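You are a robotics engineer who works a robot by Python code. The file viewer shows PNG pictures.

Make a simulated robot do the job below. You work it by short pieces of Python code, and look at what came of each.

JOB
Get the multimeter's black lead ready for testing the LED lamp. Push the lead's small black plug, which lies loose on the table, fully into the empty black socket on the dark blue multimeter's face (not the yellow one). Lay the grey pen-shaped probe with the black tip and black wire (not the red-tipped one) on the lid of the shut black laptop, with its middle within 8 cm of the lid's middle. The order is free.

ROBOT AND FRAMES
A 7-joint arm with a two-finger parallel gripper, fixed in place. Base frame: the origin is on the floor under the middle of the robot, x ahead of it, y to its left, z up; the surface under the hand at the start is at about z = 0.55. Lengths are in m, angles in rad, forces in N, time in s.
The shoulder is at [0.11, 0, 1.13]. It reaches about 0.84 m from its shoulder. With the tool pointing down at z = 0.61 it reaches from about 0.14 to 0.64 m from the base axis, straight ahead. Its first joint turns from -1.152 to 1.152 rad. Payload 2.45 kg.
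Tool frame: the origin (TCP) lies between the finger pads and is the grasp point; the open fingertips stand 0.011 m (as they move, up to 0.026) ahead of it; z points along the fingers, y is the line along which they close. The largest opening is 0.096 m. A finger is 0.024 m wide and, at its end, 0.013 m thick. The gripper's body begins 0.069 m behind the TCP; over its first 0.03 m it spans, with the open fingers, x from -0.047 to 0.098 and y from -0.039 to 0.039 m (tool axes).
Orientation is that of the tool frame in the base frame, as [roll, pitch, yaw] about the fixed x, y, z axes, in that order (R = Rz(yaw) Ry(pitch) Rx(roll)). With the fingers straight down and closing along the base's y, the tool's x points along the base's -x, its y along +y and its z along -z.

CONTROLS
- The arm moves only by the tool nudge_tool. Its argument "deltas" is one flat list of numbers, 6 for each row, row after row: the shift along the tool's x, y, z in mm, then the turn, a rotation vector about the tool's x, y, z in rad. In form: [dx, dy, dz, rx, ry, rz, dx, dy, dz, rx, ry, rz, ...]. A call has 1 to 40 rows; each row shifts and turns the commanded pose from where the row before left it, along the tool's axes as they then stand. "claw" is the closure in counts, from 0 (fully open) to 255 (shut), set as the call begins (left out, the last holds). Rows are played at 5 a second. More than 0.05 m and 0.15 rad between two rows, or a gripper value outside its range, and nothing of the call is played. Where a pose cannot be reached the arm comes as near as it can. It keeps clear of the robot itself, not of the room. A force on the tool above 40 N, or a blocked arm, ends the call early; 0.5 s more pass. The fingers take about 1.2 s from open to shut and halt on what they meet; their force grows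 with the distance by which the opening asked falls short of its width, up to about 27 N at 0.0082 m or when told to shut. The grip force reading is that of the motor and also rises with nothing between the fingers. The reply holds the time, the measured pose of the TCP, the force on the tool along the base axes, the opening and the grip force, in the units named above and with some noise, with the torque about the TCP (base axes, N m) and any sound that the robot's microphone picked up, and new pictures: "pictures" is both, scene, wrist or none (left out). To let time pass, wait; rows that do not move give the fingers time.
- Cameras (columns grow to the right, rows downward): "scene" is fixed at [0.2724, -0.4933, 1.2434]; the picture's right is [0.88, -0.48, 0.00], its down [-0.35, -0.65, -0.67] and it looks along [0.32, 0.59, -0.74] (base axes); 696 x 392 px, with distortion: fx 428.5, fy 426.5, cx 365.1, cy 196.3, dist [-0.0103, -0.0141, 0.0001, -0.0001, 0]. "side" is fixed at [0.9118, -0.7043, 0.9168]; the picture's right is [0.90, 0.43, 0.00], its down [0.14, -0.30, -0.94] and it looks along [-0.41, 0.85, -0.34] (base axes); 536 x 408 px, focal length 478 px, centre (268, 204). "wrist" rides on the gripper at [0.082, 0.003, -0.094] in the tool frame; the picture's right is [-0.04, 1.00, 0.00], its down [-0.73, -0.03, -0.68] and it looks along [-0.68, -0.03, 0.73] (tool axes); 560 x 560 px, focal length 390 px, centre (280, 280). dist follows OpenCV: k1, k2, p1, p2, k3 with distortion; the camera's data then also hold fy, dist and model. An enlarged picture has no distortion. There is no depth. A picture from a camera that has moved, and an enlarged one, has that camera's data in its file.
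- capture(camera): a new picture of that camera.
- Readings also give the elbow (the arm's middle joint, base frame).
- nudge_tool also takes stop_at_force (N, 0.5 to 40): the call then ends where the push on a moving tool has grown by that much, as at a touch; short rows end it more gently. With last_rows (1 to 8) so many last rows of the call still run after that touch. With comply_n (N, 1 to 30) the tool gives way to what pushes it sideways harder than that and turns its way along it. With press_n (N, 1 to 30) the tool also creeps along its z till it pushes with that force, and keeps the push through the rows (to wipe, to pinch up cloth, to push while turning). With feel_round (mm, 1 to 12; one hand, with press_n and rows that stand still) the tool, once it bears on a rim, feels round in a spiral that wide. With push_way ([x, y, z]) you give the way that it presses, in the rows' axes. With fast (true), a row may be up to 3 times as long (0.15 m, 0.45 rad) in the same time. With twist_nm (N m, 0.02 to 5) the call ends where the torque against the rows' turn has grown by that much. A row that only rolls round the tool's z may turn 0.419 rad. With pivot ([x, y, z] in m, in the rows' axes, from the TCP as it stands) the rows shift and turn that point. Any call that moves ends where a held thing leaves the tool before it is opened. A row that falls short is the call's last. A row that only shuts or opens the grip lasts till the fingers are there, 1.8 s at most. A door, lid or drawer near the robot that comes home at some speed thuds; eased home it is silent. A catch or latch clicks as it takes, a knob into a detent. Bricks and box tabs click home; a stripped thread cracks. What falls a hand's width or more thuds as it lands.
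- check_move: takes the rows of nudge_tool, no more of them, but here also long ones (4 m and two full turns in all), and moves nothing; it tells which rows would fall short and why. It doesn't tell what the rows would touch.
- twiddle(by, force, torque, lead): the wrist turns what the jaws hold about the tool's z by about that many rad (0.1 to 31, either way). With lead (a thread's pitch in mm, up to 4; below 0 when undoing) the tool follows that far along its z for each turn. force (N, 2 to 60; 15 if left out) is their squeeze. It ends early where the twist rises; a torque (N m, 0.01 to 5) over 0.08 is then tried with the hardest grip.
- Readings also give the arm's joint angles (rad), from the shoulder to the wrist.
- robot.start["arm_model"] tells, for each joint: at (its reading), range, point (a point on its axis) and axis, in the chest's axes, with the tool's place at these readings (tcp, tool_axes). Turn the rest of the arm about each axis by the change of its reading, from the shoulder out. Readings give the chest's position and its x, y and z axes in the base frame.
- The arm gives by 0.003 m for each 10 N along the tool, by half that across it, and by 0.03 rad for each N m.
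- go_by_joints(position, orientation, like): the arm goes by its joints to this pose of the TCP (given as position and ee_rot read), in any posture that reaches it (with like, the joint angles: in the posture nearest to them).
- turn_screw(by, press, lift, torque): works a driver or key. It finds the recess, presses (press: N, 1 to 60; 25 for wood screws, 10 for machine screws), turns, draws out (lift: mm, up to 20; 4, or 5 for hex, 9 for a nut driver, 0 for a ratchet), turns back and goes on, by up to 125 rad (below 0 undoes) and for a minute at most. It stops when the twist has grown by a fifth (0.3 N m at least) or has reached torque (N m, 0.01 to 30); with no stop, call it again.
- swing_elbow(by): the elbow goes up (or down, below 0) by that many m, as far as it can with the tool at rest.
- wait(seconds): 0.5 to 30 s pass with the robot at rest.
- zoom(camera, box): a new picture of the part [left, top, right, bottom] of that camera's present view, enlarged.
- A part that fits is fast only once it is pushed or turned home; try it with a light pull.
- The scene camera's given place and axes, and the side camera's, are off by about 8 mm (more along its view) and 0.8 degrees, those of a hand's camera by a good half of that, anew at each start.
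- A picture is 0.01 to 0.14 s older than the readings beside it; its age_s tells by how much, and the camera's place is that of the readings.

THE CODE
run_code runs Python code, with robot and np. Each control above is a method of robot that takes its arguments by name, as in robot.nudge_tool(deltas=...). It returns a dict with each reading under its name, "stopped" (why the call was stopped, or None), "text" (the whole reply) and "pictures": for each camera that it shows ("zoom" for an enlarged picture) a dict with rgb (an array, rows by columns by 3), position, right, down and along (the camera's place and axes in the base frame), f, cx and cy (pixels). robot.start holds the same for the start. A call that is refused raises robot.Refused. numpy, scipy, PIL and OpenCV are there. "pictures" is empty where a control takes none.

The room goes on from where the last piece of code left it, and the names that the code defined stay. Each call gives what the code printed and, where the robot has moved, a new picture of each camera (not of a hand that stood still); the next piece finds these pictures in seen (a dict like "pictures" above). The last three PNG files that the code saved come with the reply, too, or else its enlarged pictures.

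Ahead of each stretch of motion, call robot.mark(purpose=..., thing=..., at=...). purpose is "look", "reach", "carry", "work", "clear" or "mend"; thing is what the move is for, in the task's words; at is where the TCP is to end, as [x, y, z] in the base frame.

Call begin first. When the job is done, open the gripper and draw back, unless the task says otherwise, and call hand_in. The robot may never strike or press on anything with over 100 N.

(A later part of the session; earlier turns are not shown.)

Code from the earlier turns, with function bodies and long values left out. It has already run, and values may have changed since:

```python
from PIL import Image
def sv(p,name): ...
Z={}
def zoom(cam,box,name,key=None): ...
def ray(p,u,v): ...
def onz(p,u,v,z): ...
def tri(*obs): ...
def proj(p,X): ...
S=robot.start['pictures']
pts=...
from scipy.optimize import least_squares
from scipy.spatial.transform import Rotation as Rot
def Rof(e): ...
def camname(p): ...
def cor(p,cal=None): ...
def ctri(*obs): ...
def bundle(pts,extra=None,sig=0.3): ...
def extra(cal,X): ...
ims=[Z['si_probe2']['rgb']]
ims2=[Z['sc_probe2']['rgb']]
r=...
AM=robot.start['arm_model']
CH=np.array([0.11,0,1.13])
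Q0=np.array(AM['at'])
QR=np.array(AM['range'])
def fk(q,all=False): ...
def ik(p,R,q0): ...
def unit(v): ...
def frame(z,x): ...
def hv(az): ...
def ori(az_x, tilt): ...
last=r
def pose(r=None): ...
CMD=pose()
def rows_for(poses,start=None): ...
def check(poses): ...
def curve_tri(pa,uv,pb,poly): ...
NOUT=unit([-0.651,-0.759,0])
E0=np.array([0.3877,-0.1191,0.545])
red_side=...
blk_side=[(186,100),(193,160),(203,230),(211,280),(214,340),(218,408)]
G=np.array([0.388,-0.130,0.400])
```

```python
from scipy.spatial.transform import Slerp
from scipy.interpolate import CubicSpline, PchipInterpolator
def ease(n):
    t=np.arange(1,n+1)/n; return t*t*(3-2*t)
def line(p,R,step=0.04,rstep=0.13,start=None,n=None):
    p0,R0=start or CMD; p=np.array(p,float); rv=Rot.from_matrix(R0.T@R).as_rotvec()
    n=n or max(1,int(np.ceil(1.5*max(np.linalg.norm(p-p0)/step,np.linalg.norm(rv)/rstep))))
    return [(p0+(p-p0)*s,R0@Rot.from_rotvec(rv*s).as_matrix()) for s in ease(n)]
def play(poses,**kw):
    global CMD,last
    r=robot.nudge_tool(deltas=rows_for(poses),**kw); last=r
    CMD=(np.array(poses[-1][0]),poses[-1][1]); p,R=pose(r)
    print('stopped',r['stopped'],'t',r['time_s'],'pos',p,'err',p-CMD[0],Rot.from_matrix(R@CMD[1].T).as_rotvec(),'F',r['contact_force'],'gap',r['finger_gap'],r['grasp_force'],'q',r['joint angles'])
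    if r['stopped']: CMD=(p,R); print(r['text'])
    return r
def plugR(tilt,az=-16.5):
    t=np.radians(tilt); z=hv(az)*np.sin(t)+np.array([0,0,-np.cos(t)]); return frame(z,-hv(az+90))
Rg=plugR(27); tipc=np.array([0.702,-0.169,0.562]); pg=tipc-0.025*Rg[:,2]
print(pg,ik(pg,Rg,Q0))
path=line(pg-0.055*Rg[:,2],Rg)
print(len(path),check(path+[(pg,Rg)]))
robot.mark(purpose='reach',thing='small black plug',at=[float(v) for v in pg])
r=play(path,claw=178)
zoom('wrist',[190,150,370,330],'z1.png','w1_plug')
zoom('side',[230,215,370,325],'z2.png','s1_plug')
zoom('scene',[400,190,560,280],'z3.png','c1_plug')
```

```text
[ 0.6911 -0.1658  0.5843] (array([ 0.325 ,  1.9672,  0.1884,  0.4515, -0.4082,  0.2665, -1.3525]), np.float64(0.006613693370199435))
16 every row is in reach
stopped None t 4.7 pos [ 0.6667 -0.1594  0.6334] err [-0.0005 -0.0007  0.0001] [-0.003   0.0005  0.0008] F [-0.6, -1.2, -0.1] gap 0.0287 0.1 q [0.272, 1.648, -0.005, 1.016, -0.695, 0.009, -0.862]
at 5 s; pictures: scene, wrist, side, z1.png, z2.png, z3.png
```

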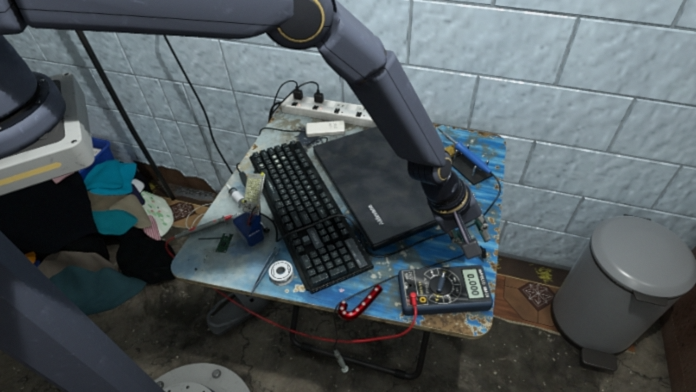

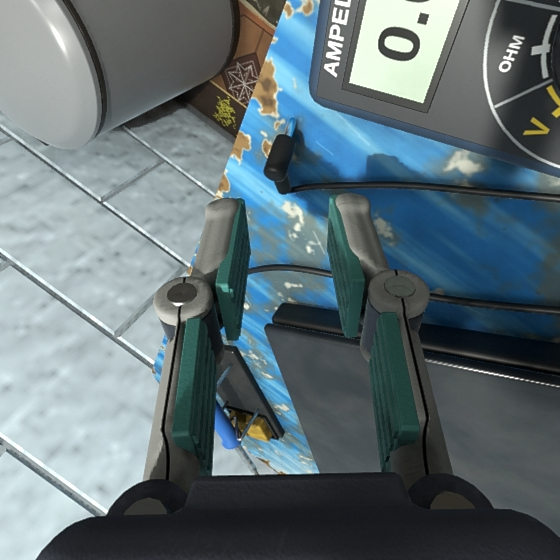

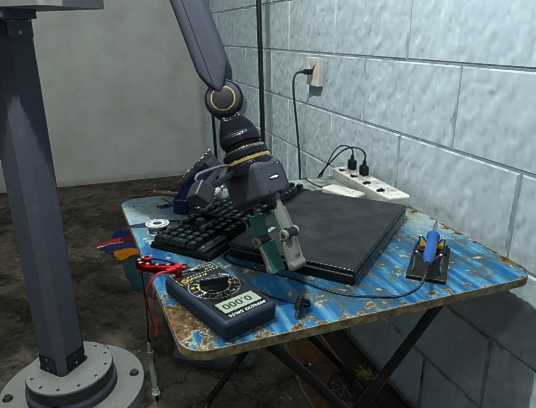

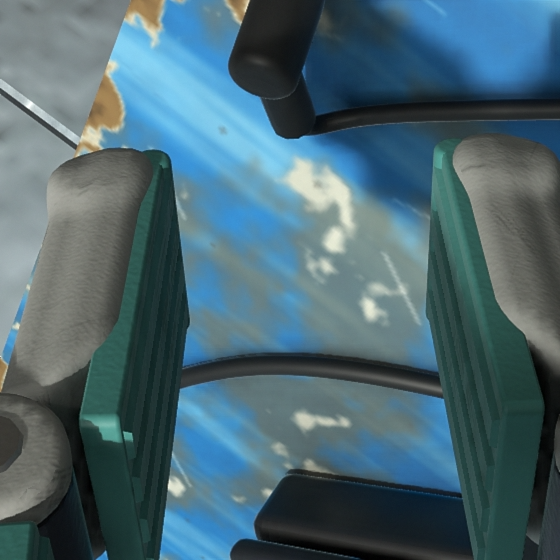

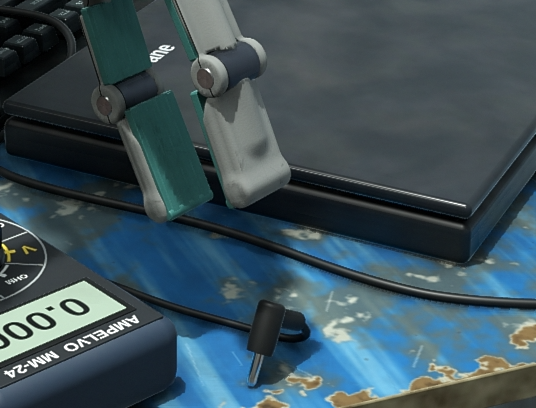

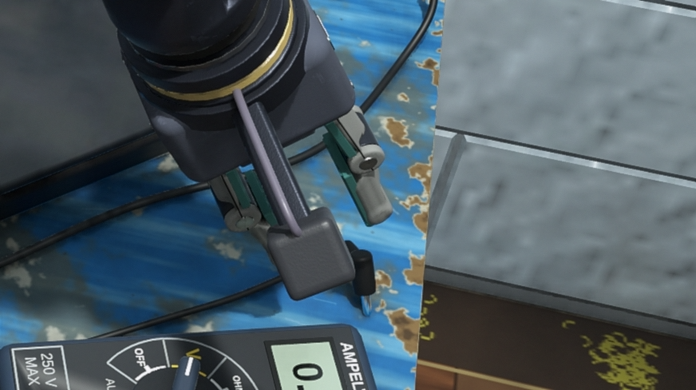

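```python
Z['w1_fing']=Z['w1_plug']; P1=pose(); W1=seen['wrist']
zoom('wrist',[235,105,335,205],'z1.png','w1_plug')
zoom('wrist',[300,0,560,200],'z2.png','w1_mm')
zoom('side',[245,235,335,303],'z3.png','s1_fing')
print(last['position'],last['ee_rot'])
Rc=np.array([W1['right'],W1['down'],W1['along']]).T
print(P1[1].T@(W1['position']-P1[0]),P1[1].T@Rc)
P0=pose(robot.start); W0=S['wrist']; print(P0[1].T@(W0['position']-P0[0]),P0[1].T@np.array([W0['right'],W0['down'],W0['along']]).T)
```

```text
[0.6667, -0.1594, 0.6334] [-2.67, -0.003, -1.858]
[ 0.0824  0.003  -0.092 ] [[-0.0402 -0.7341 -0.6779]
 [ 0.9992 -0.0301 -0.0268]
 [-0.0006 -0.6784  0.7346]]
[ 0.0813  0.0024 -0.0914] [[-0.0399 -0.7343 -0.6776]
 [ 0.9992 -0.0269 -0.0296]
 [ 0.0035 -0.6783  0.7348]]
at 5 s; pictures: z1.png, z2.png, z3.png
```

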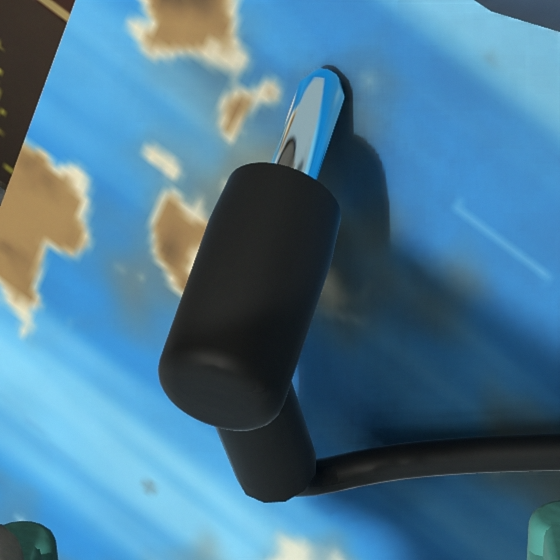

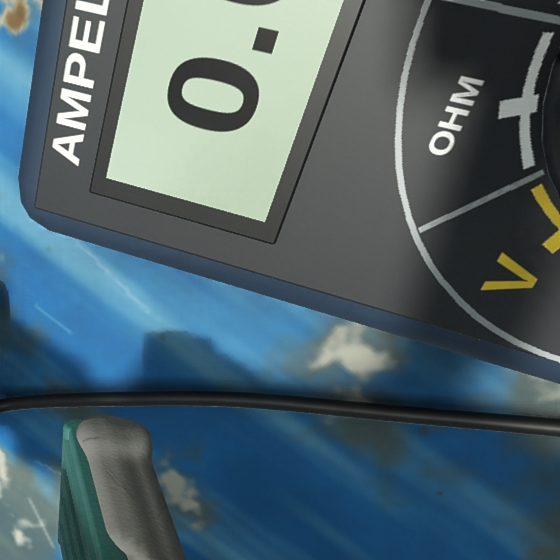

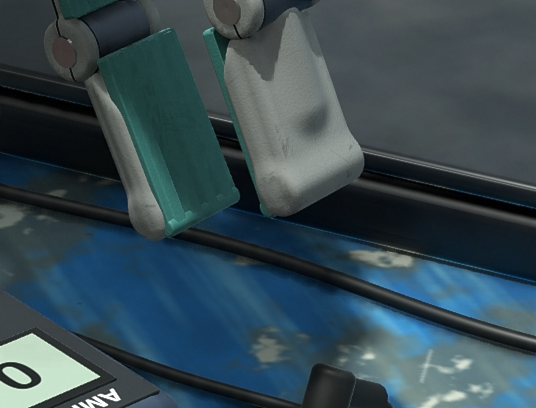

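```python
pts['lcd1']=[(Z['w1_mm'],107,179),(Z['sc_sock'],577,55),(Z['wr_plug'],88,193)]
pts['lcd2']=[(Z['w1_mm'],265,221),(Z['sc_sock'],491,60),(Z['wr_plug'],119,105)]
pts['dl']=[(Z['w1_mm'],418,231),(Z['sc_sock'],429,76),(Z['si_sock'],474,252)]
pts['tip']=pts['tip'][:3]+[(Z['w1_plug'],323,84)]
pts['top']=pts['top'][:3]+[(Z['w1_plug'],220,387)]
pts['fa']=[(Z['w1_fing'],436,142),(Z['s1_fing'],168,235)]
pts['fb']=[(Z['w1_fing'],427,314),(Z['s1_fing'],239,199)]
pts['fc']=[(Z['w1_fing'],169,153),(Z['s1_fing'],264,214)]
def cam2tool(p):
    Rc=np.array([p['right'],p['down'],p['along']]).T
    Rtc=np.array([[-0.0400,-0.7342,-0.6778],[0.9992,-0.0285,-0.0282],[0.0014,-0.6783,0.7347]])
    U,_,V=np.linalg.svd(Rc@Rtc.T); R=U@V
    return p['position']-R@np.array([0.082,0.0027,-0.0917]),R
def extra2(cal,X):
    r=extra(cal,X); p,R=P1
    a,b,c=[R.T@(X[k]-p) for k in ('fa','fb','fc')]
    r+=[(a[1]-0.01435)/.0004,(b[1]-0.01435)/.0004,(c[1]+0.01435)/.0004,(a[0]+b[0])/.0006,(a[0]-c[0])/.0003,(a[2]-b[2])/.0003,(a[2]-c[2])/.0003,(a[2]-0.025)/.001]
    return r
CAL,X,s=bundle(pts,extra2)
print(CAL,s.cost)
for k in ['com','yel','fr1','tip','top','tailend','lcd1','lcd2','dl','lap1','lap2','lap3','probe_top','c8','c1']: print(k,X[k],ctri(*pts[k])[1])
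for k in ('fa','fb','fc'): print(k,P1[1].T@(X[k]-P1[0]),ctri(*pts[k])[1])
def axis_fit(obs):
    N=[];b=[]
    for p,a,c in obs:
        o,d1=ray(cor(p),*a); _,d2=ray(cor(p),*c); n=unit(np.cross(d1,d2)); N.append(n); b.append(n@o)
    N=np.array(N); d=np.linalg.svd(N)[2][-1]
    return d,N@d
d,e=axis_fit([(Z['w1_plug'],(324,76),(225,376.5)),(Z['si_plug'],(211.5,262),(243.5,139)),(Z['wr_plug'],(215,229),(271,315)),(Z['sc_plug'],(357,243),(348.5,166))])
d*=-np.sign(d[2]); print('pin dir',d,e)
te=ctri((Z['w1_plug'],272,468),(Z['wr_plug'],342,292),(Z['si_plug'],284,162),(Z['sc_plug'],328,151)); print('tail end',te)
t=te[0]-X['top']; print(t@d); t=unit(t-d*(t@d)); print('tail',t,'normal',np.cross(t,d))
for uv in [(330,474),(400,462),(480,455),(555,453)]:
    print(curve_tri(Z['w1_plug'],uv,Z['si_plug'],[(300,182),(275,187),(255,183),(205,168),(100,141),(0,108)]))
for uv in [(150,400),(250,402),(400,413),(555,424)]:
    print(curve_tri(Z['w1_mm'],uv,Z['si_plug'],[(300,182),(275,187),(255,183),(205,168),(100,141),(0,108)]))
print('mm',[onz(cor(Z['w1_mm']),u,v,0.572) for u,v in [(22,205),(50,230),(300,304),(555,376)]])
```

```text
[[ 0.0017 -0.0097  0.0028  0.0093 -0.0056  0.008 ]
 [ 0.0006  0.0001  0.0119 -0.0018 -0.0064  0.0055]
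 [-0.0032 -0.0005  0.0015 -0.0068  0.0036  0.003 ]] 34.52271532597445
com [ 0.5344 -0.1699  0.5809] [0.0001, 0.0002, 0.0002]
yel [ 0.5379 -0.2044  0.5811] [0.0001, 0.0001, 0.0001]
fr1 [ 0.5379 -0.1366  0.5807] [0.0002, 0.0001, 0.0002]
tip [ 0.699  -0.1828  0.5514] [0.0001, 0.0, 0.0002, 0.0002]
top [ 0.7003 -0.1685  0.5769] [0.0002, 0.0002, 0.0002, 0.0002]
tailend [ 0.7062 -0.1548  0.5646] [0.0001, 0.0001, 0.0002]
lcd1 [ 0.6571 -0.1991  0.5817] [0.0008, 0.0008, 0.0001]
lcd2 [ 0.6348 -0.1889  0.5813] [0.0003, 0.0003, 0.0]
dl [ 0.6153 -0.1837  0.5799] [0.0002, 0.0003, 0.0003]
lap1 [ 0.5221 -0.0561  0.5766] [0.0006, 0.002, 0.002]
lap2 [ 0.7439 -0.066   0.5775] [0.0002, 0.0004, 0.0001]
lap3 [0.7582 0.2593 0.5775] [0.0001, 0.0001]
probe_top [ 0.3912 -0.129   0.3839] [0.0006, 0.0006]
c8 [ 0.4186 -0.1342  0.5657] [0.0, 0.0001, 0.0001]
c1 [ 0.4822 -0.1396  0.5657] [0.0, 0.0]
fa [0.012  0.0145 0.025 ] [0.0007, 0.0007]
fb [-0.0119  0.0146  0.025 ] [0.0004, 0.0004]
fc [ 0.0119 -0.0146  0.0249] [0.0003, 0.0003]
pin dir [-0.0575 -0.5009 -0.8636] [ 0.0116  0.0006 -0.0004 -0.0116]
tail end (array([ 0.706 , -0.1552,  0.5642]), [0.0004, 0.0006, 0.0007, 0.0002])
0.00403607219445761
tail [ 0.3178  0.8109 -0.4915] normal [-0.9464  0.3027 -0.1126]
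[array([ 0.7063, -0.1503,  0.5558])]
[array([ 0.7006, -0.1497,  0.5529])]
[array([ 0.6926, -0.1498,  0.5529])]
[array([ 0.6853, -0.1496,  0.5532])]
[array([ 0.6679, -0.1482,  0.5526])]
[array([ 0.6474, -0.1459,  0.5519])]
[]
[]
mm [array([ 0.677 , -0.1959,  0.572 ]), array([ 0.6728, -0.191 ,  0.572 ]), array([ 0.6326, -0.1725,  0.572 ]), array([ 0.5975, -0.1569,  0.572 ])]
at 5 s; pictures: none, as the robot has not moved
```

```python
TOP=X['top'].copy(); PD=d.copy(); PT=t.copy()
pg=TOP+Rg@np.array([-0.001,0.003,0.012-0.0255]); print(pg)
path=line(pg-0.008*Rg[:,2],Rg,n=6)
print(check(path+[(pg,Rg)]))
r=play(path,claw=193)
zoom('wrist',[215,150,365,300],'z1.png','w2')
zoom('side',[255,262,345,330],'z2.png','s2')
zoom('scene',[425,215,541,280],'z3.png','c2')
P2=pose()
for k in ('w2','s2'):
    print(k,'top',proj(cor(Z[k]),TOP),'tip',proj(cor(Z[k]),X['tip']),[proj(cor(Z[k]),P2[0]+P2[1]@np.array([sx*0.012,sy*last['finger_gap']/2,0.0253])) for sx in (1,-1) for sy in (1,-1)])
```

```text
[ 0.6921 -0.165   0.5876]
every row is in reach
stopped None t 6.2 pos [ 0.6885 -0.1654  0.5944] err [-0.0001 -0.0014 -0.0003] [-0.0034  0.0027 -0.0002] F [0.1, -0.7, -0.2] gap 0.0228 0.1 q [0.368, 1.897, 0.281, 0.59, -0.763, 0.237, -1.096]
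w2 top [248.8567 300.1981] tip [332.4956  40.2521] [array([401.4993, 154.8448]), array([150.285 , 163.9931]), array([393.139 , 363.1561]), array([169.6842, 370.5216])]
s2 top [272.4332 211.2136] tip [241.4648 339.4074] [array([199.6028, 255.5734]), array([270.7377, 247.5878]), array([265.9835, 214.5246]), array([336.9597, 205.7053])]
at 6 s; pictures: scene, wrist, side, z1.png, z2.png, z3.png
```

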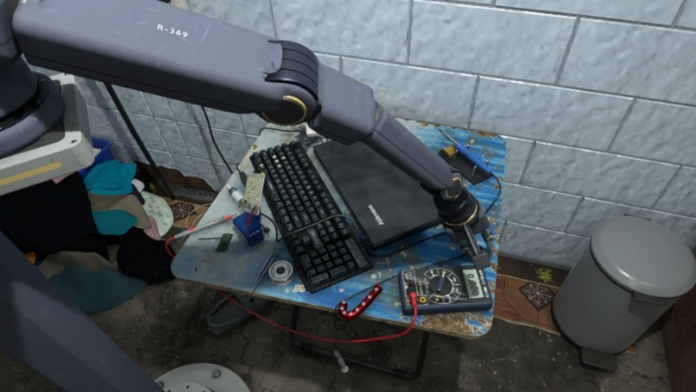

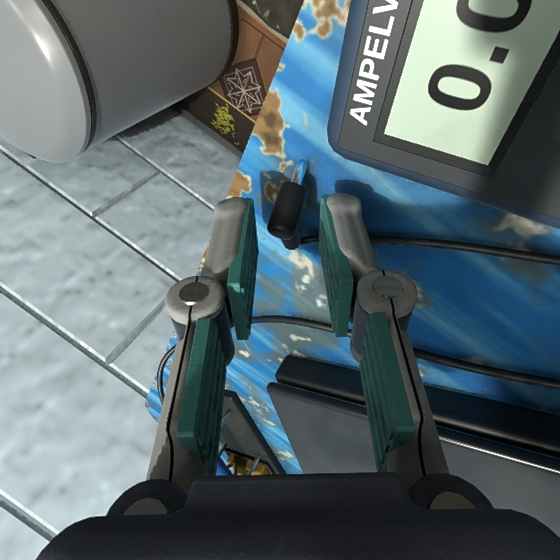

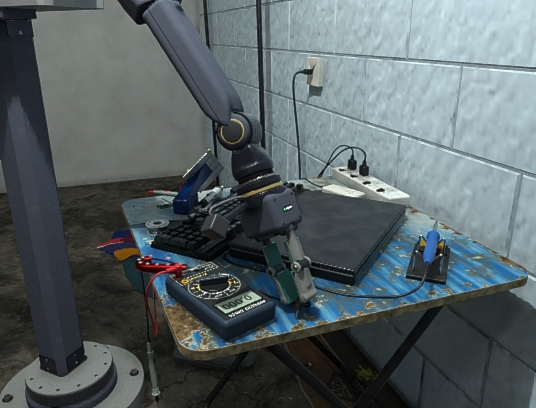

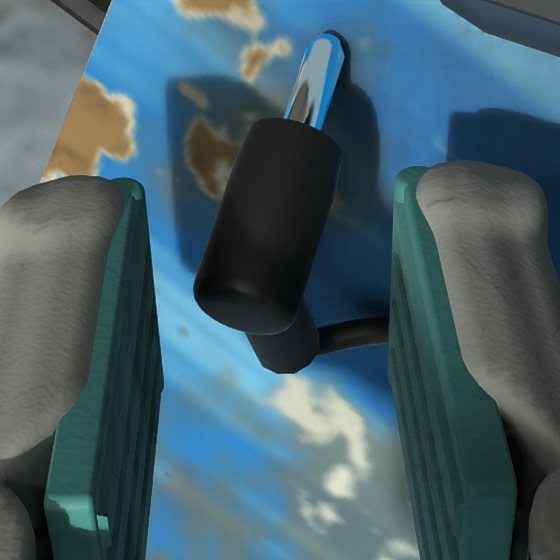

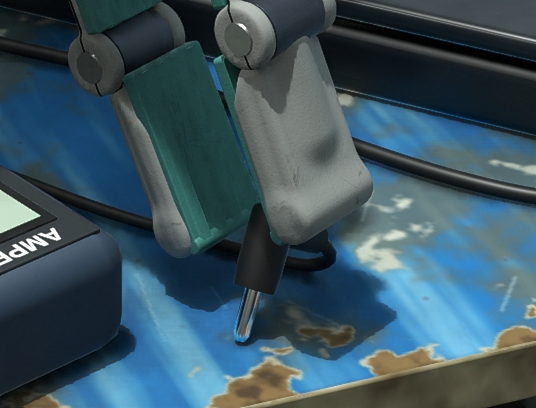

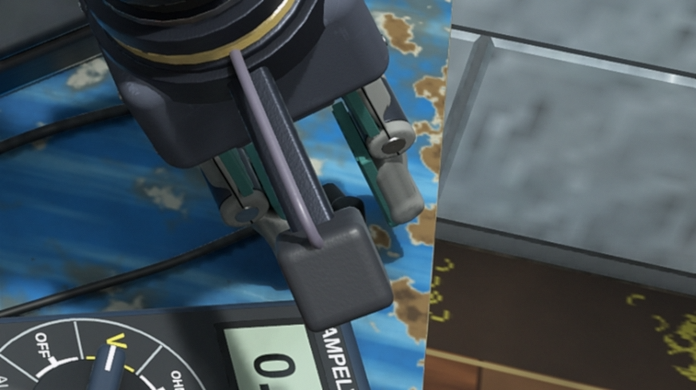

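```python
r=play(line(pg+np.array([0,0.001,0])+0.0005*Rg[:,2],Rg,n=3))
r=play([CMD],claw=255)
zoom('wrist',[215,150,365,300],'z1.png','w3')
zoom('side',[255,262,345,330],'z2.png','s3')
zoom('scene',[425,215,541,280],'z3.png','c3')
P3=pose()
```

```text
stopped None t 7.0 pos [ 0.692  -0.1659  0.5871] err [-0.0003 -0.0018 -0.    ] [-0.0039  0.0008  0.0008] F [0.0, 0.5, -0.6] gap 0.0228 0.0 q [0.368, 1.963, 0.356, 0.471, -0.756, 0.29, -1.183]
stopped None t 8.0 pos [ 0.6924 -0.1651  0.5879] err [ 0.0001 -0.001   0.0008] [-0.0039  0.0008  0.0008] F [-0.9, -0.4, 0.0] gap 0.0102 26.5 q [0.368, 1.97, 0.363, 0.459, -0.754, 0.295, -1.194]
at 8 s; pictures: scene, wrist, side, z1.png, z2.png, z3.png
```

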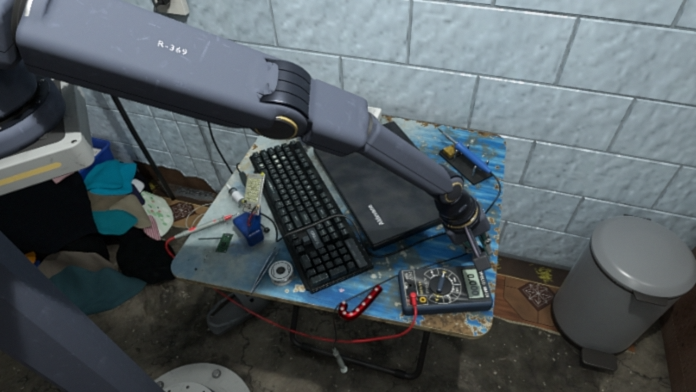

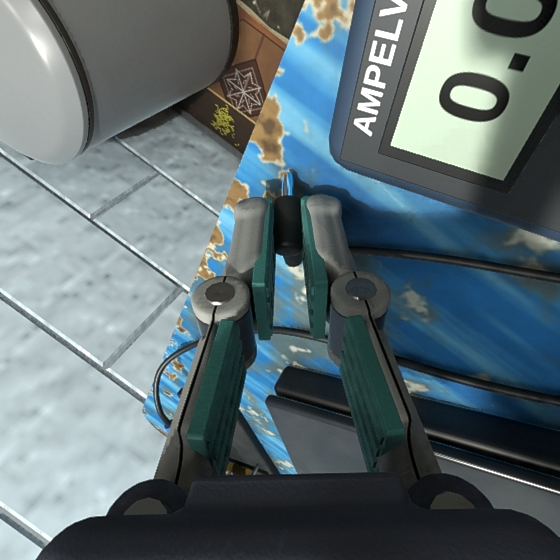

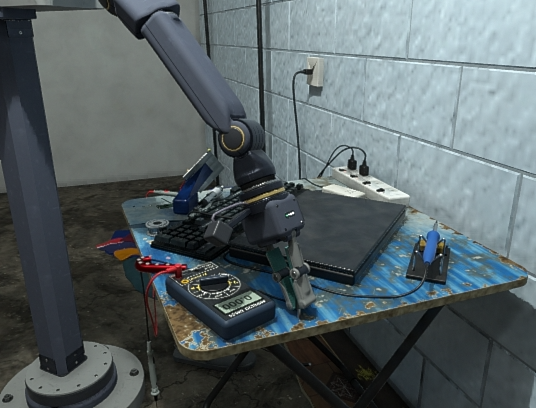

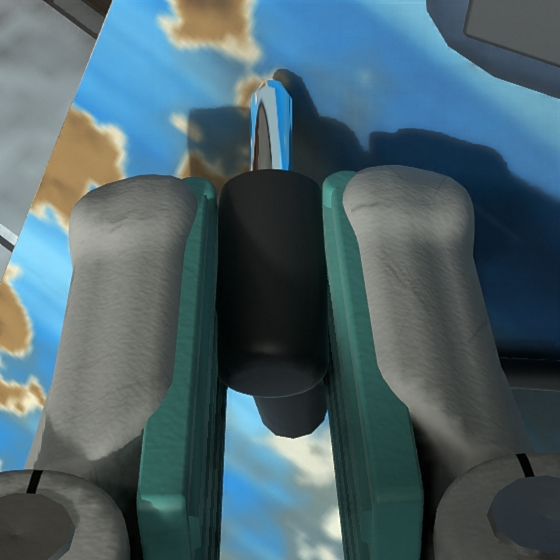

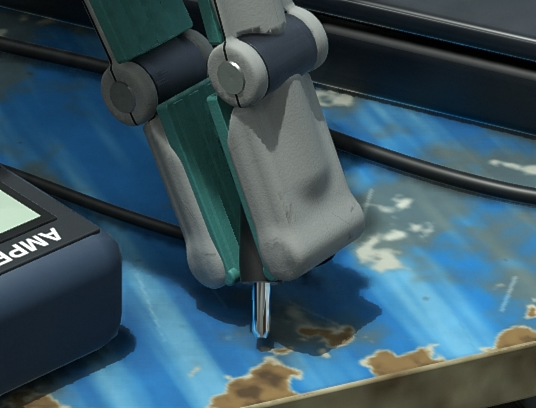

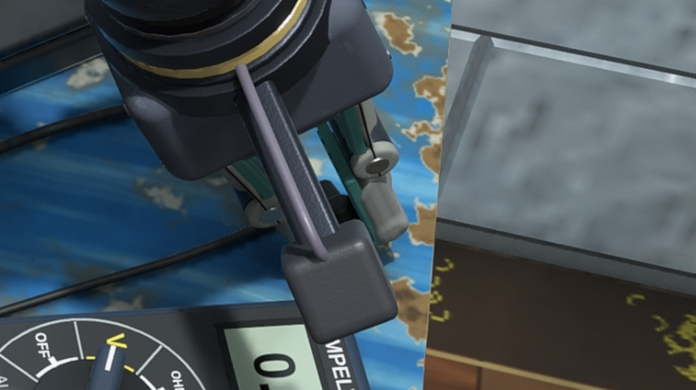

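```python
def on_tool_plane(p,u,v,P,y=0):
    o,d=ray(cor(p),u,v); o=P[1].T@(o-P[0]); d=P[1].T@d; return o+d*(y-o[1])/d[1]
for n,uv,y in [('tip',(262,339),0),('base',(260,279),0),('padcorner',(234,283),0.005)]:
    print(n,on_tool_plane(Z['s3'],*uv,P3,y))
x_,e=ctri((Z['w3'],271,84),(Z['s3'],262,337)); print('tip',P3[1].T@(x_-P3[0]),e)
TE=np.array([-0.013,0.002,0.027])
def through(wps,Rs,n,off=np.zeros(3),w=None,prof=None):
    wps=np.array(wps,float); d=np.linalg.norm(np.diff(wps,axis=0),axis=1) if w is None else np.array(w,float)
    s=np.r_[0,np.cumsum(d)]; s/=s[-1]
    cs=CubicSpline(s,wps,bc_type='natural')
    rv=PchipInterpolator(s,[Rot.from_matrix(Rs[0].T@R).as_rotvec() for R in Rs])
    out=[]
    for u in (ease(n) if prof is None else prof):
        R=Rs[0]@Rot.from_rotvec(rv(u)).as_matrix(); out.append((cs(u)-R@off,R))
    return out
E=np.array([0.402,-0.130,0.552]); t0=CMD[0]+CMD[1]@TE; print(t0,np.linalg.norm(t0-E))
def arc(el,az,r): return E+r*(hv(az)*np.cos(np.radians(el))+np.array([0,0,np.sin(np.radians(el))]))
wps=[t0,arc(7,0,0.301),arc(16,5,0.301),arc(35,9,0.302),arc(55,12,0.303),arc(75,20,0.304),[0.395,-0.115,0.862],[0.355,-0.13,0.885],[0.345,-0.138,0.93]]
Rs=[CMD[1]]+[plugR(a) for a in [27,25,18,11,4,-2,-5,-6]]
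path=through(wps,Rs,28,TE)
print(np.array(wps)); print(check(path)); rr=np.array(rows_for(path)).reshape(-1,6); print(np.linalg.norm(rr[:,:3],axis=1).max())
print(check(path[-1:]+[(np.array([0.345,-0.15,1.27]),plugR(0)),(np.array([0.565,0.135,1.27]),plugR(20,5))]))
```

```text
tip [ 0.0151 -0.      0.038 ]
base [0.0094 0.     0.0262]
padcorner [0.0126 0.005  0.0253]
tip [0.013  0.002  0.0383] [0.0, 0.0]
[ 0.7061 -0.1546  0.5622] 0.30521564000977935
[[ 0.7061 -0.1546  0.5622]
 [ 0.7008 -0.13    0.5887]
 [ 0.6902 -0.1048  0.635 ]
 [ 0.6463 -0.0913  0.7252]
 [ 0.572  -0.0939  0.8002]
 [ 0.4759 -0.1031  0.8456]
 [ 0.395  -0.115   0.862 ]
 [ 0.355  -0.13    0.885 ]
 [ 0.345  -0.138   0.93  ]]
every row is in reach
30.804423204049037
every row is in reach
at 9 s; pictures: scene, wrist, side
```

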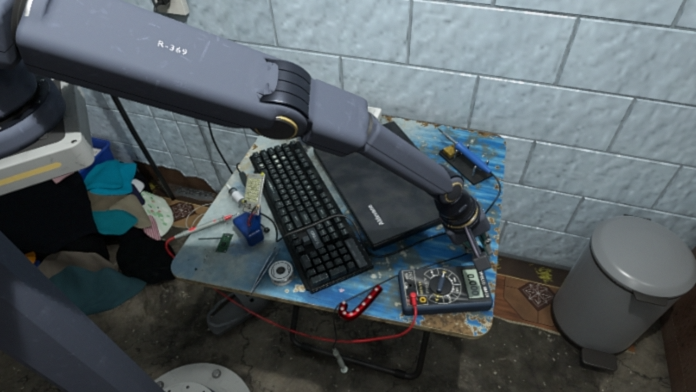

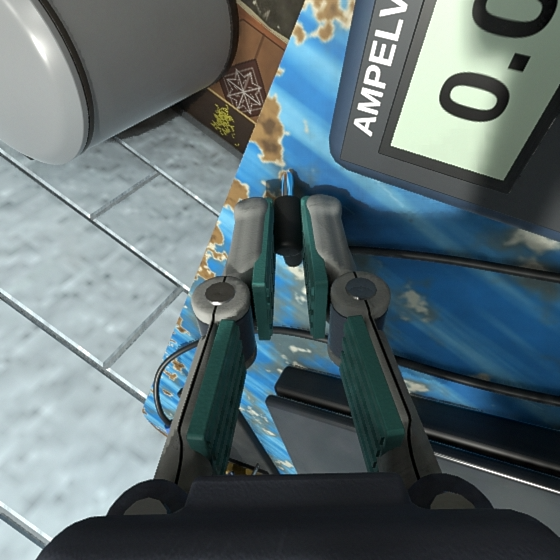

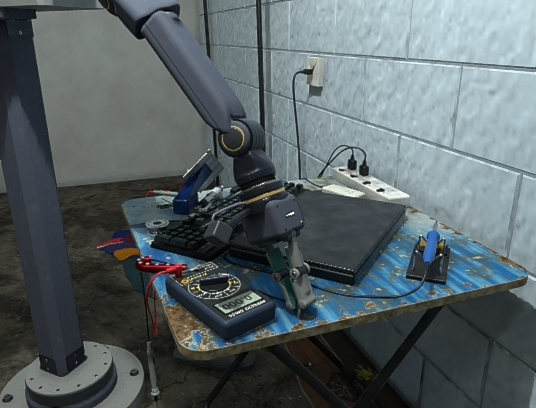

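```python
wps=[t0,arc(8,0.5,0.3045),arc(17,7,0.3045),arc(35,17,0.3045),arc(55,26,0.305),arc(75,38,0.305),[0.390,-0.107,0.862],[0.355,-0.125,0.885],[0.345,-0.136,0.93]]
Rs=[CMD[1]]+[plugR(a) for a in [27,25,18,11,4,-2,-5,-6]]
path=through(wps,Rs,30,TE)
c=check(path); print(c)
if c.startswith('every'):
    robot.mark(purpose='carry',thing='grey probe with the black tip, by its lead',at=[0.565,0.135,1.25])
    r=play(path)
    zoom('scene',[270,240,430,385],'z1.png','c4')
    zoom('side',[60,0,300,190],'z2.png','s4a')
    zoom('side',[70,220,300,400],'z3.png','s4')
```

```text
every row is in reach
stopped None t 15.1 pos [ 0.348  -0.1492  0.9551] err [ 0.0021  0.0006 -0.0015] [ 0.0001 -0.0033  0.0038] F [-0.3, -0.2, 0.1] gap 0.0102 26.7 q [0.946, 0.393, 0.456, 2.302, -0.339, 0.611, -1.51]
at 15 s; pictures: scene, wrist, side, z1.png, z2.png, z3.png
```

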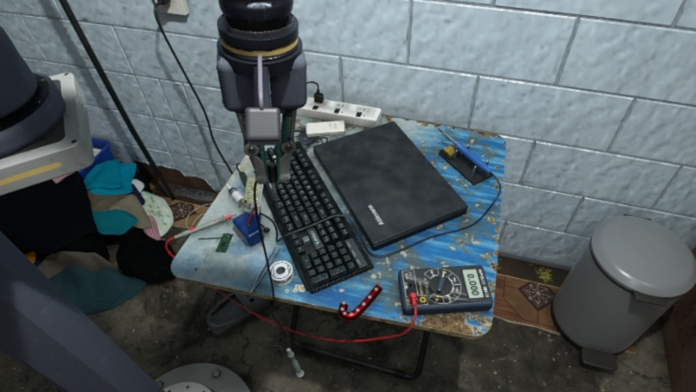

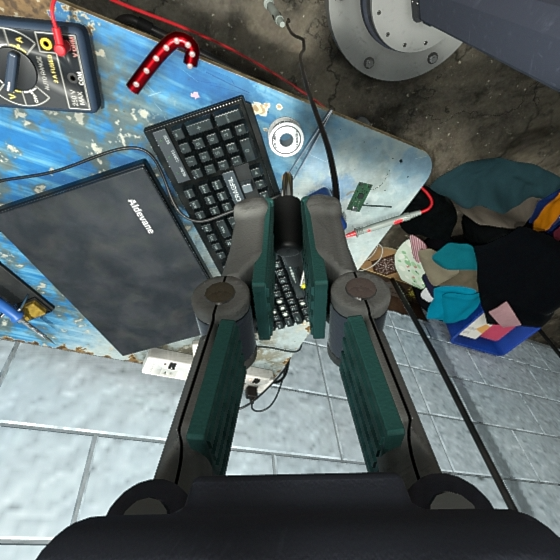

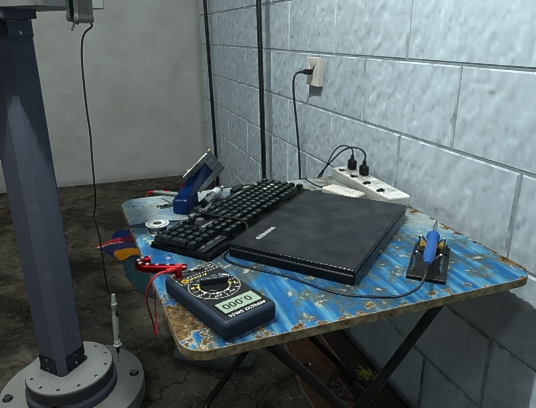

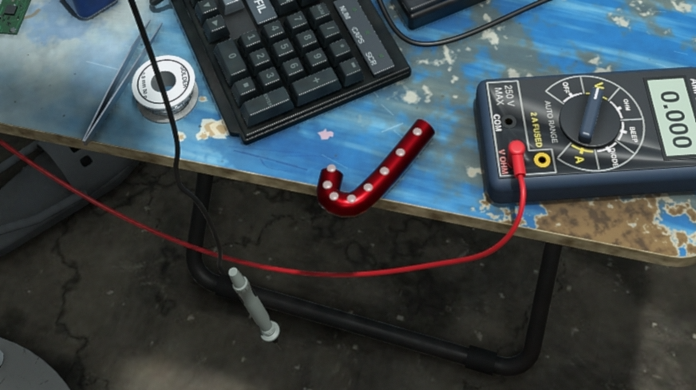

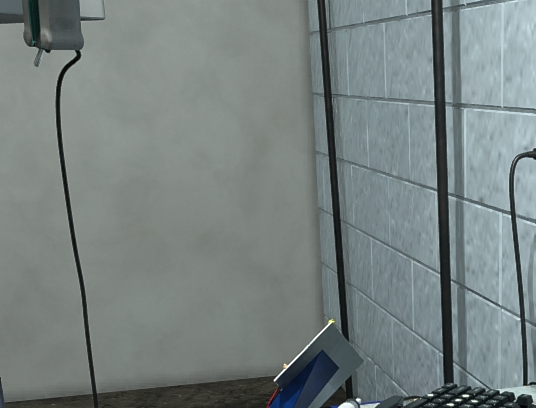

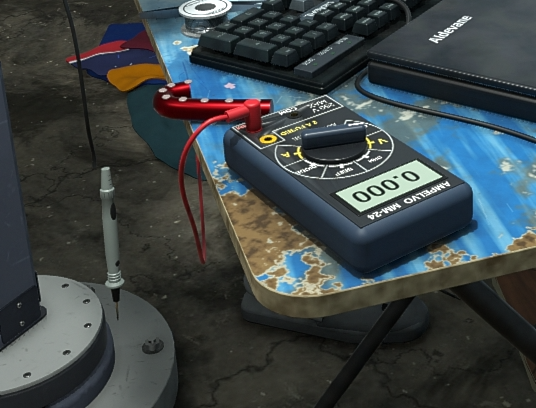

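```python
a,e=ctri((Z['s4'],106,168),(Z['c4'],231,269),(seen['wrist'],285,26)); print('top',a,e)
b,e=ctri((Z['s4'],114,283),(Z['c4'],270,331)); print('guard',b,e)
u=unit(b-a)
for L in [0.13,0.135,0.14,0.145]: print(L,proj(cor(Z['s4']),a+L*u),a+L*u)
t1=CMD[0]+CMD[1]@TE; print(t1)
sc=cor(seen['scene'])
cs_=[onz(sc,u_,v_,0.5775) for u_,v_ in [(314,147),(393,121.5),(467.5,206),(372.5,245.5)]]; print(np.array(cs_),np.mean(cs_,axis=0))
LID=np.mean(cs_,axis=0)
```

```text
top [ 0.3191 -0.1213  0.4677] [0.0069, 0.0214, 0.0201]
guard [ 0.349  -0.1534  0.389 ] [0.0095, 0.0095]
0.13 [129.8359 326.5981] [ 0.3623 -0.1676  0.3541]
0.135 [130.5174 333.0824] [ 0.3639 -0.1693  0.3497]
0.14 [131.2    339.5775] [ 0.3656 -0.1711  0.3454]
0.145 [131.8837 346.0834] [ 0.3673 -0.1729  0.341 ]
[ 0.345 -0.136  0.93 ]
[[ 0.5395  0.2638  0.5775]
 [ 0.7558  0.257   0.5775]
 [ 0.7426 -0.0655  0.5775]
 [ 0.5197 -0.0585  0.5775]] [0.6394 0.0992 0.5775]
at 15 s; pictures: none, as the robot has not moved
```

```python
zoom('scene',[240,295,400,385],'z1.png','c5')
zoom('side',[50,270,190,376],'z2.png','s5')
zoom('wrist',[200,0,360,160],'z3.png','w5')
print([Z[k]['age_s'] for k in ('c5','s5','w5')])
```

```text
[0.084, 0.097, 0.107]
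at 19 s; pictures: z1.png, z2.png, z3.png
```

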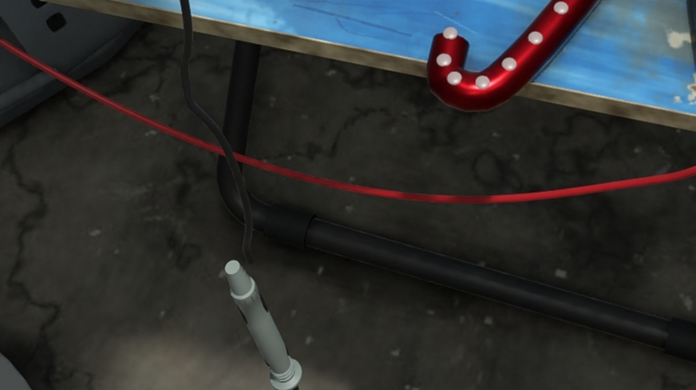

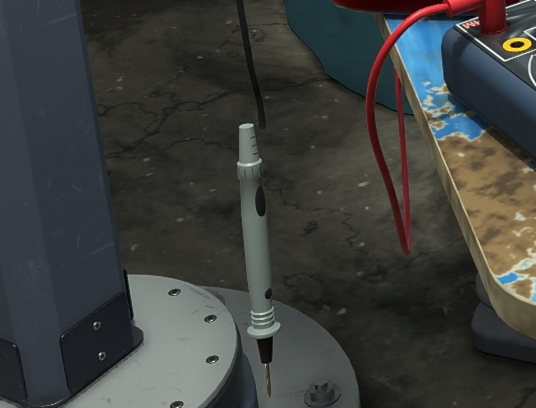

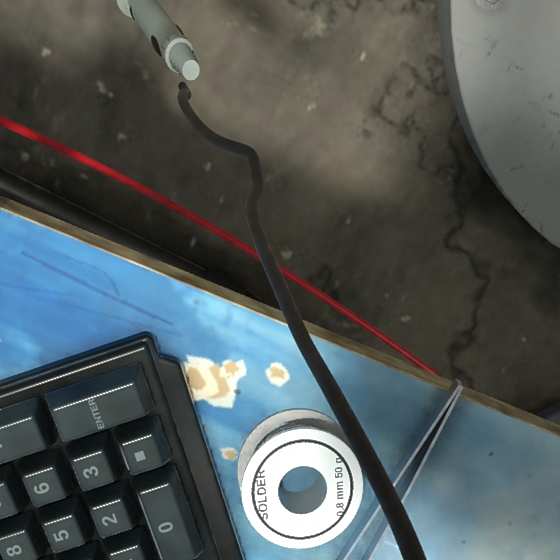

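```python
import time
fr=[]
for i in range(10):
    rz=robot.zoom(camera='side',box=[50,270,190,376]); rw=robot.zoom(camera='scene',box=[240,295,400,385])
    fr.append((rz.get('time_s'),rz['pictures']['zoom'],rw.get('time_s'),rw['pictures']['zoom']))
    time.sleep(0.15)
print([(f[0],f[2]) for f in fr]); print(rz['text'])
Image.fromarray(np.hstack([f[1]['rgb'][60:,220:360] for f in fr]).astype(np.uint8)).save('z1.png')
Image.fromarray(np.hstack([f[3]['rgb'][150:,180:320] for f in fr]).astype(np.uint8)).save('z2.png')
```

```text
[(None, None), (None, None), (None, None), (None, None), (None, None), (None, None), (None, None), (None, None), (None, None), (None, None)]
3.83 times; it has an f, cx and cy of its own
at 24 s; pictures: z1.png, z2.png
```

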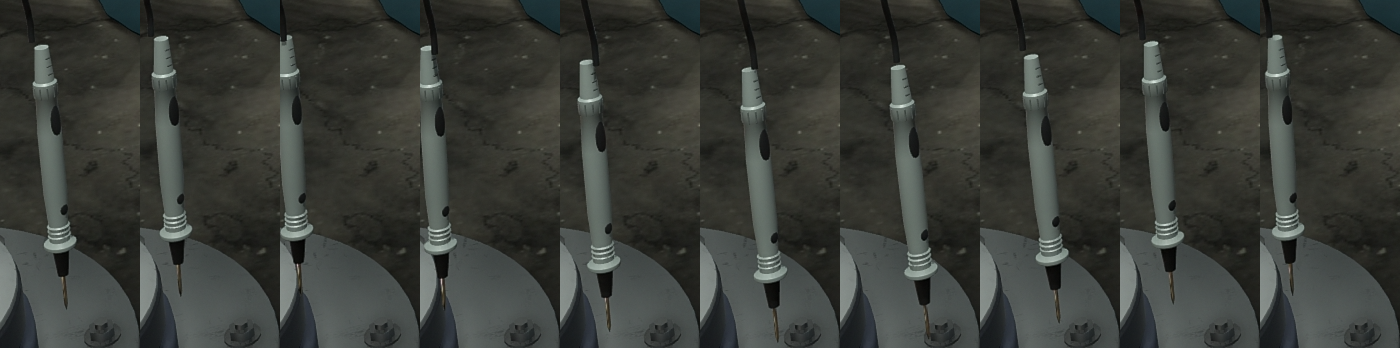

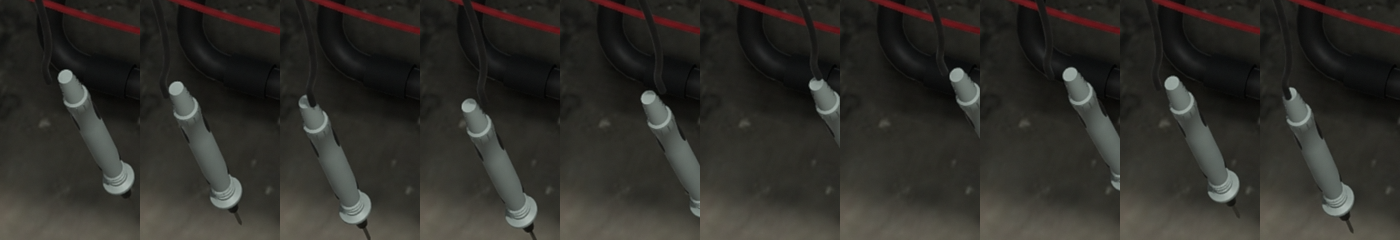

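```python
a,e=ctri((fr[0][1],250,113),(fr[0][3],248,239)); print('top',a,e)
b,e=ctri((fr[0][1],272,376),(fr[0][3],316,381)); print('tip',b,e, np.linalg.norm(a-b))
HANG=b-t1; print(HANG)
T=np.array([0.615,0.180,0.5775])
zt_=0.5775+0.045-HANG[2]
t2=np.array([T[0]-HANG[0],T[1]-HANG[1],zt_-0.02])
N=40; tt=np.arange(1,N+1)*0.2
def sstep(t,a,b): u=np.clip((t-a)/(b-a),0,1); return u*u*(3-2*u)
def shaped(t,t0,P=1.45):
    # three box filters of one swing period: leaves no new sway
    u=np.clip((t-t0)/P,0,3)
    return np.where(u<1,u**3/6,np.where(u<2,(-2*u**3+9*u**2-9*u+3)/6,1-(3-u)**3/6))
sh=shaped(tt,2.4); sz=sstep(tt,0,3.2); sd=sstep(tt,5.0,6.8)
path=[]
for i in range(34):
    p=np.array([*(t1[:2]+(t2[:2]-t1[:2])*sh[i]),t1[2]+(zt_-t1[2])*sz[i]-0.02*sd[i]])
    R=plugR(-6+8*sz[i]+13*sh[i],-16.5+6.5*sh[i]); path.append((p-R@TE,R))
c=check(path); print(c,path[-1][0]); rr=np.array(rows_for(path)).reshape(-1,6); print(np.linalg.norm(rr[:,:3],axis=1).max())
if c.startswith('every') and -0.65<HANG[2]<-0.56:
    robot.mark(purpose='carry',thing='grey probe with the black tip, by its lead',at=[float(v) for v in path[-1][0]])
    r=play(path)
    zoom('side',[220,90,420,242],'z1.png','s6')
    zoom('scene',[270,70,490,220],'z2.png','c6')
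```

```text
top [ 0.3177 -0.1248  0.4528] [0.0002, 0.0002]
tip [ 0.3273 -0.144   0.3159] [0.0012, 0.0012] 0.1386016290767031
[-0.0177 -0.008  -0.6141]
every row is in reach [0.6254 0.1761 1.2432]
44.328458897321205
stopped None t 33.5 pos [0.6257 0.1766 1.2429] err [ 0.0003  0.0005 -0.0003] [-0.0016  0.0025  0.0003] F [-0.3, -1.0, 0.0] gap 0.0102 26.8 q [-0.099, 0.675, 0.686, 0.801, -0.593, 1.578, -0.831]
at 34 s; pictures: scene, wrist, side, z1.png, z2.png
```

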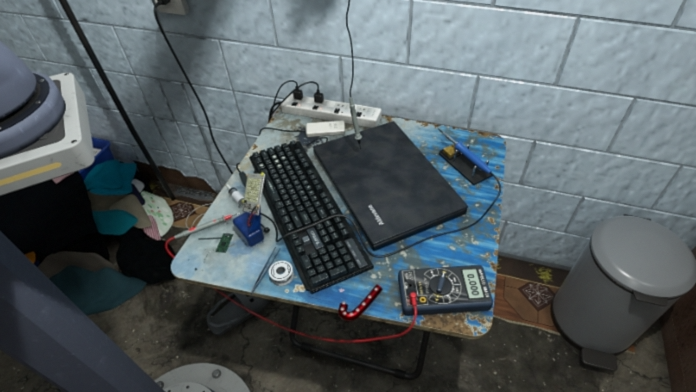

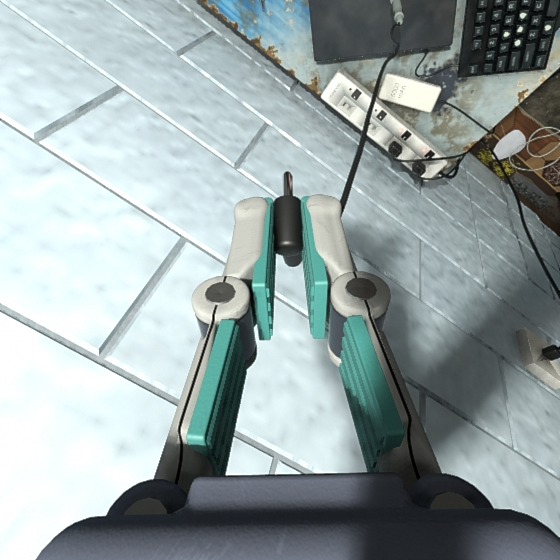

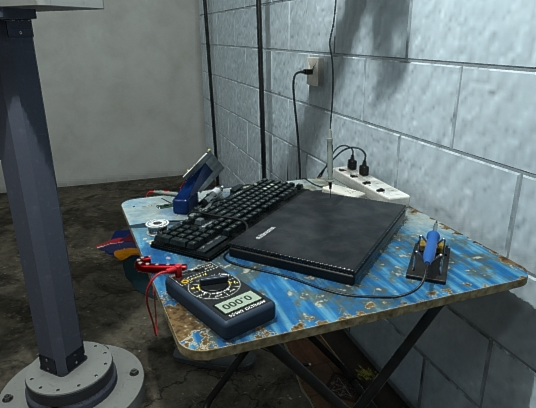

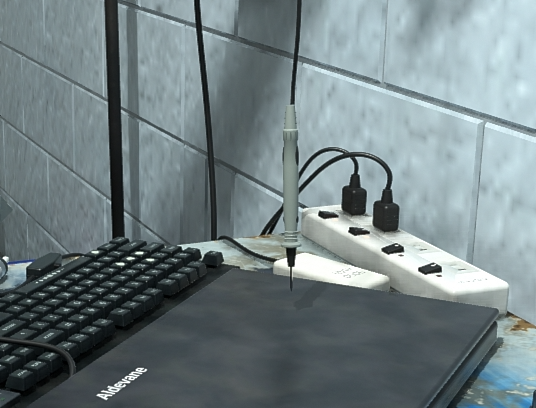

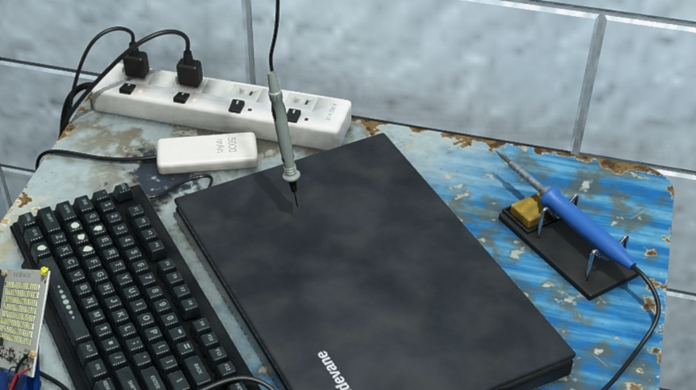

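```python
a,e=ctri((Z['s6'],291,105),(Z['c6'],271,73)); print('top',a,e)
b,e=ctri((Z['s6'],291,291),(Z['c6'],297,207)); print('tip',b,e, np.linalg.norm(a-b),b-a)
print(CMD[0]+CMD[1]@TE)
fr=[]
for i in range(8):
    rz=robot.zoom(camera='side',box=[220,90,420,242]); rw=robot.zoom(camera='scene',box=[270,70,490,220])
    fr.append((rz['pictures']['zoom'],rw['pictures']['zoom']))
    time.sleep(0.15)
Image.fromarray(np.vstack([np.hstack([f[0]['rgb'][60:330,220:360] for f in fr]),np.hstack([f[1]['rgb'][30:250,220:360] for f in fr])]).astype(np.uint8)).save('z1.png')
```

```text
top [0.6085 0.1963 0.7334] [0.0001, 0.0001]
tip [0.6202 0.1794 0.5974] [0.0012, 0.0012] 0.13750235356225277 [ 0.0117 -0.0169 -0.136 ]
[0.6327 0.188  1.2166]
at 35 s; pictures: z1.png
```

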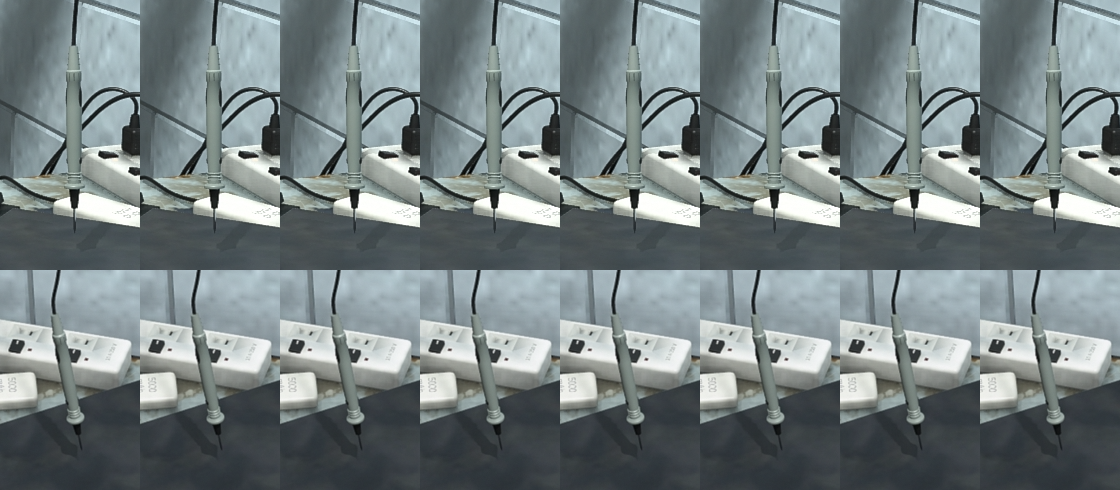

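```python
t2=CMD[0]+CMD[1]@TE
rel=np.array([[0,0,0],[0.025,-0.006,-0.011],[0.037,-0.024,-0.021],[0.033,-0.06,-0.026],[0.028,-0.098,-0.031],[0.024,-0.142,-0.052]])
path=through(t2+rel,[CMD[1]]+[plugR(15,a) for a in [-10.5,-11,-12,-13,-14]],18,TE)
c=check(path); print(c)
if c.startswith('every'):
    robot.mark(purpose='carry',thing='grey probe with the black tip, onto the laptop lid',at=[0.66,-0.05,1.04])
    r=play(path)
    zoom('side',[220,110,420,262],'z1.png','s7')
    zoom('scene',[270,90,490,240],'z2.png','c7')
```

```text
every row is in reach
stopped None t 38.5 pos [0.6493 0.036  1.1883] err [ 0.0007  0.0013 -0.0029] [ 0.0013  0.0009 -0.0019] F [0.2, 0.3, 0.1] gap 0.0102 27.4 q [0.284, 0.618, 0.707, 1.101, -0.531, 1.328, -0.97]
at 39 s; pictures: scene, wrist, side, z1.png, z2.png
```

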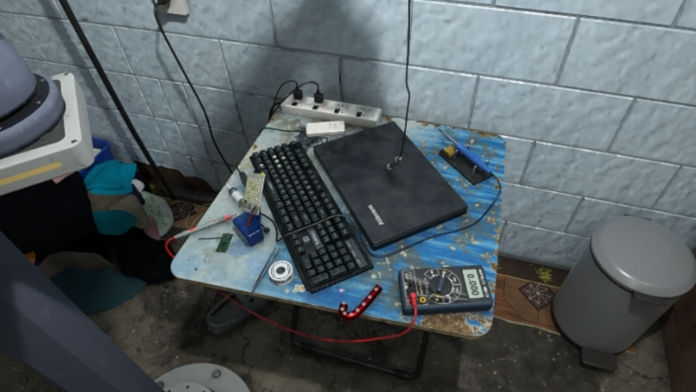

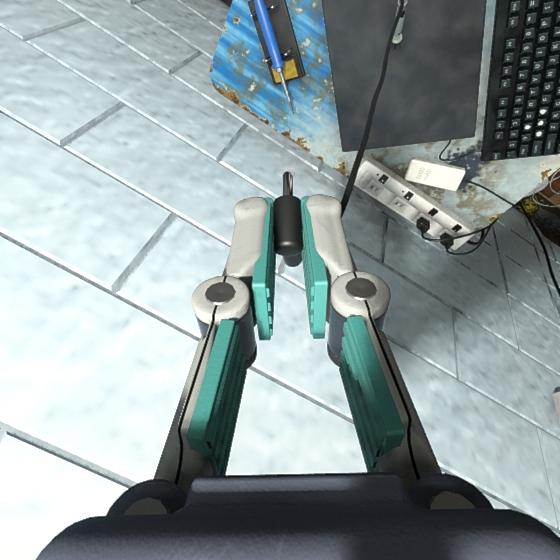

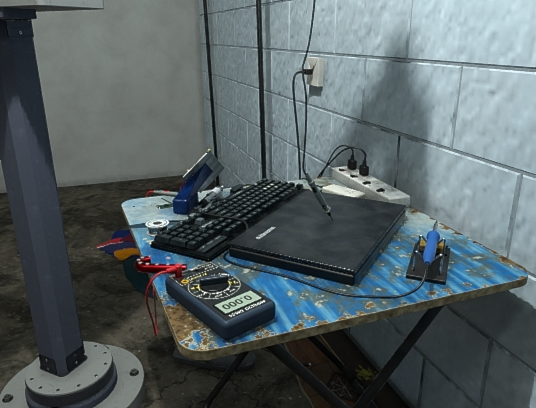

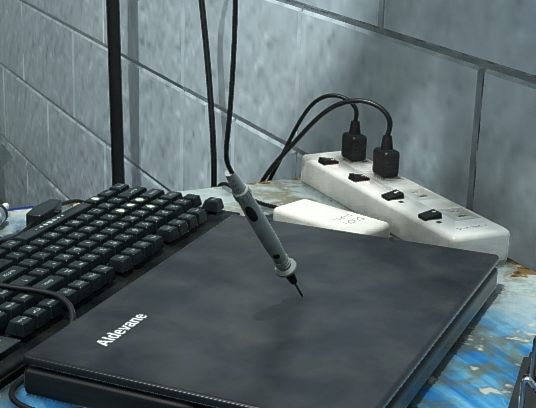

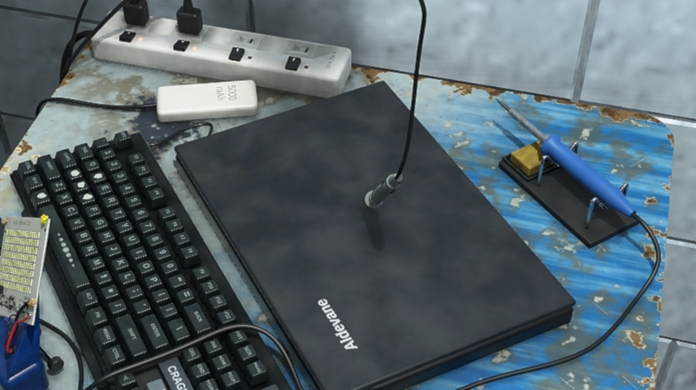

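```python
a,e=ctri((Z['s7'],232,176),(Z['c7'],397,177)); print('top',a,e)
g,e=ctri((Z['s7'],286,268),(Z['c7'],373,200)); print('guard',g,e)
b=onz(cor(Z['s7']),302,297,0.5775); print('tip',b,np.linalg.norm(a-b),a+unit(g-a)*0.138)
print(CMD[0]+CMD[1]@TE)
```

```text
top [0.6285 0.0309 0.6855] [0.0005, 0.0005]
guard [0.6459 0.0902 0.606 ] [0.0002, 0.0002]
tip [0.6511 0.1128 0.5775] 0.13740872621321346 [0.6524 0.1121 0.5765]
[0.6567 0.046  1.1646]
at 39 s; pictures: none, as the robot has not moved
```

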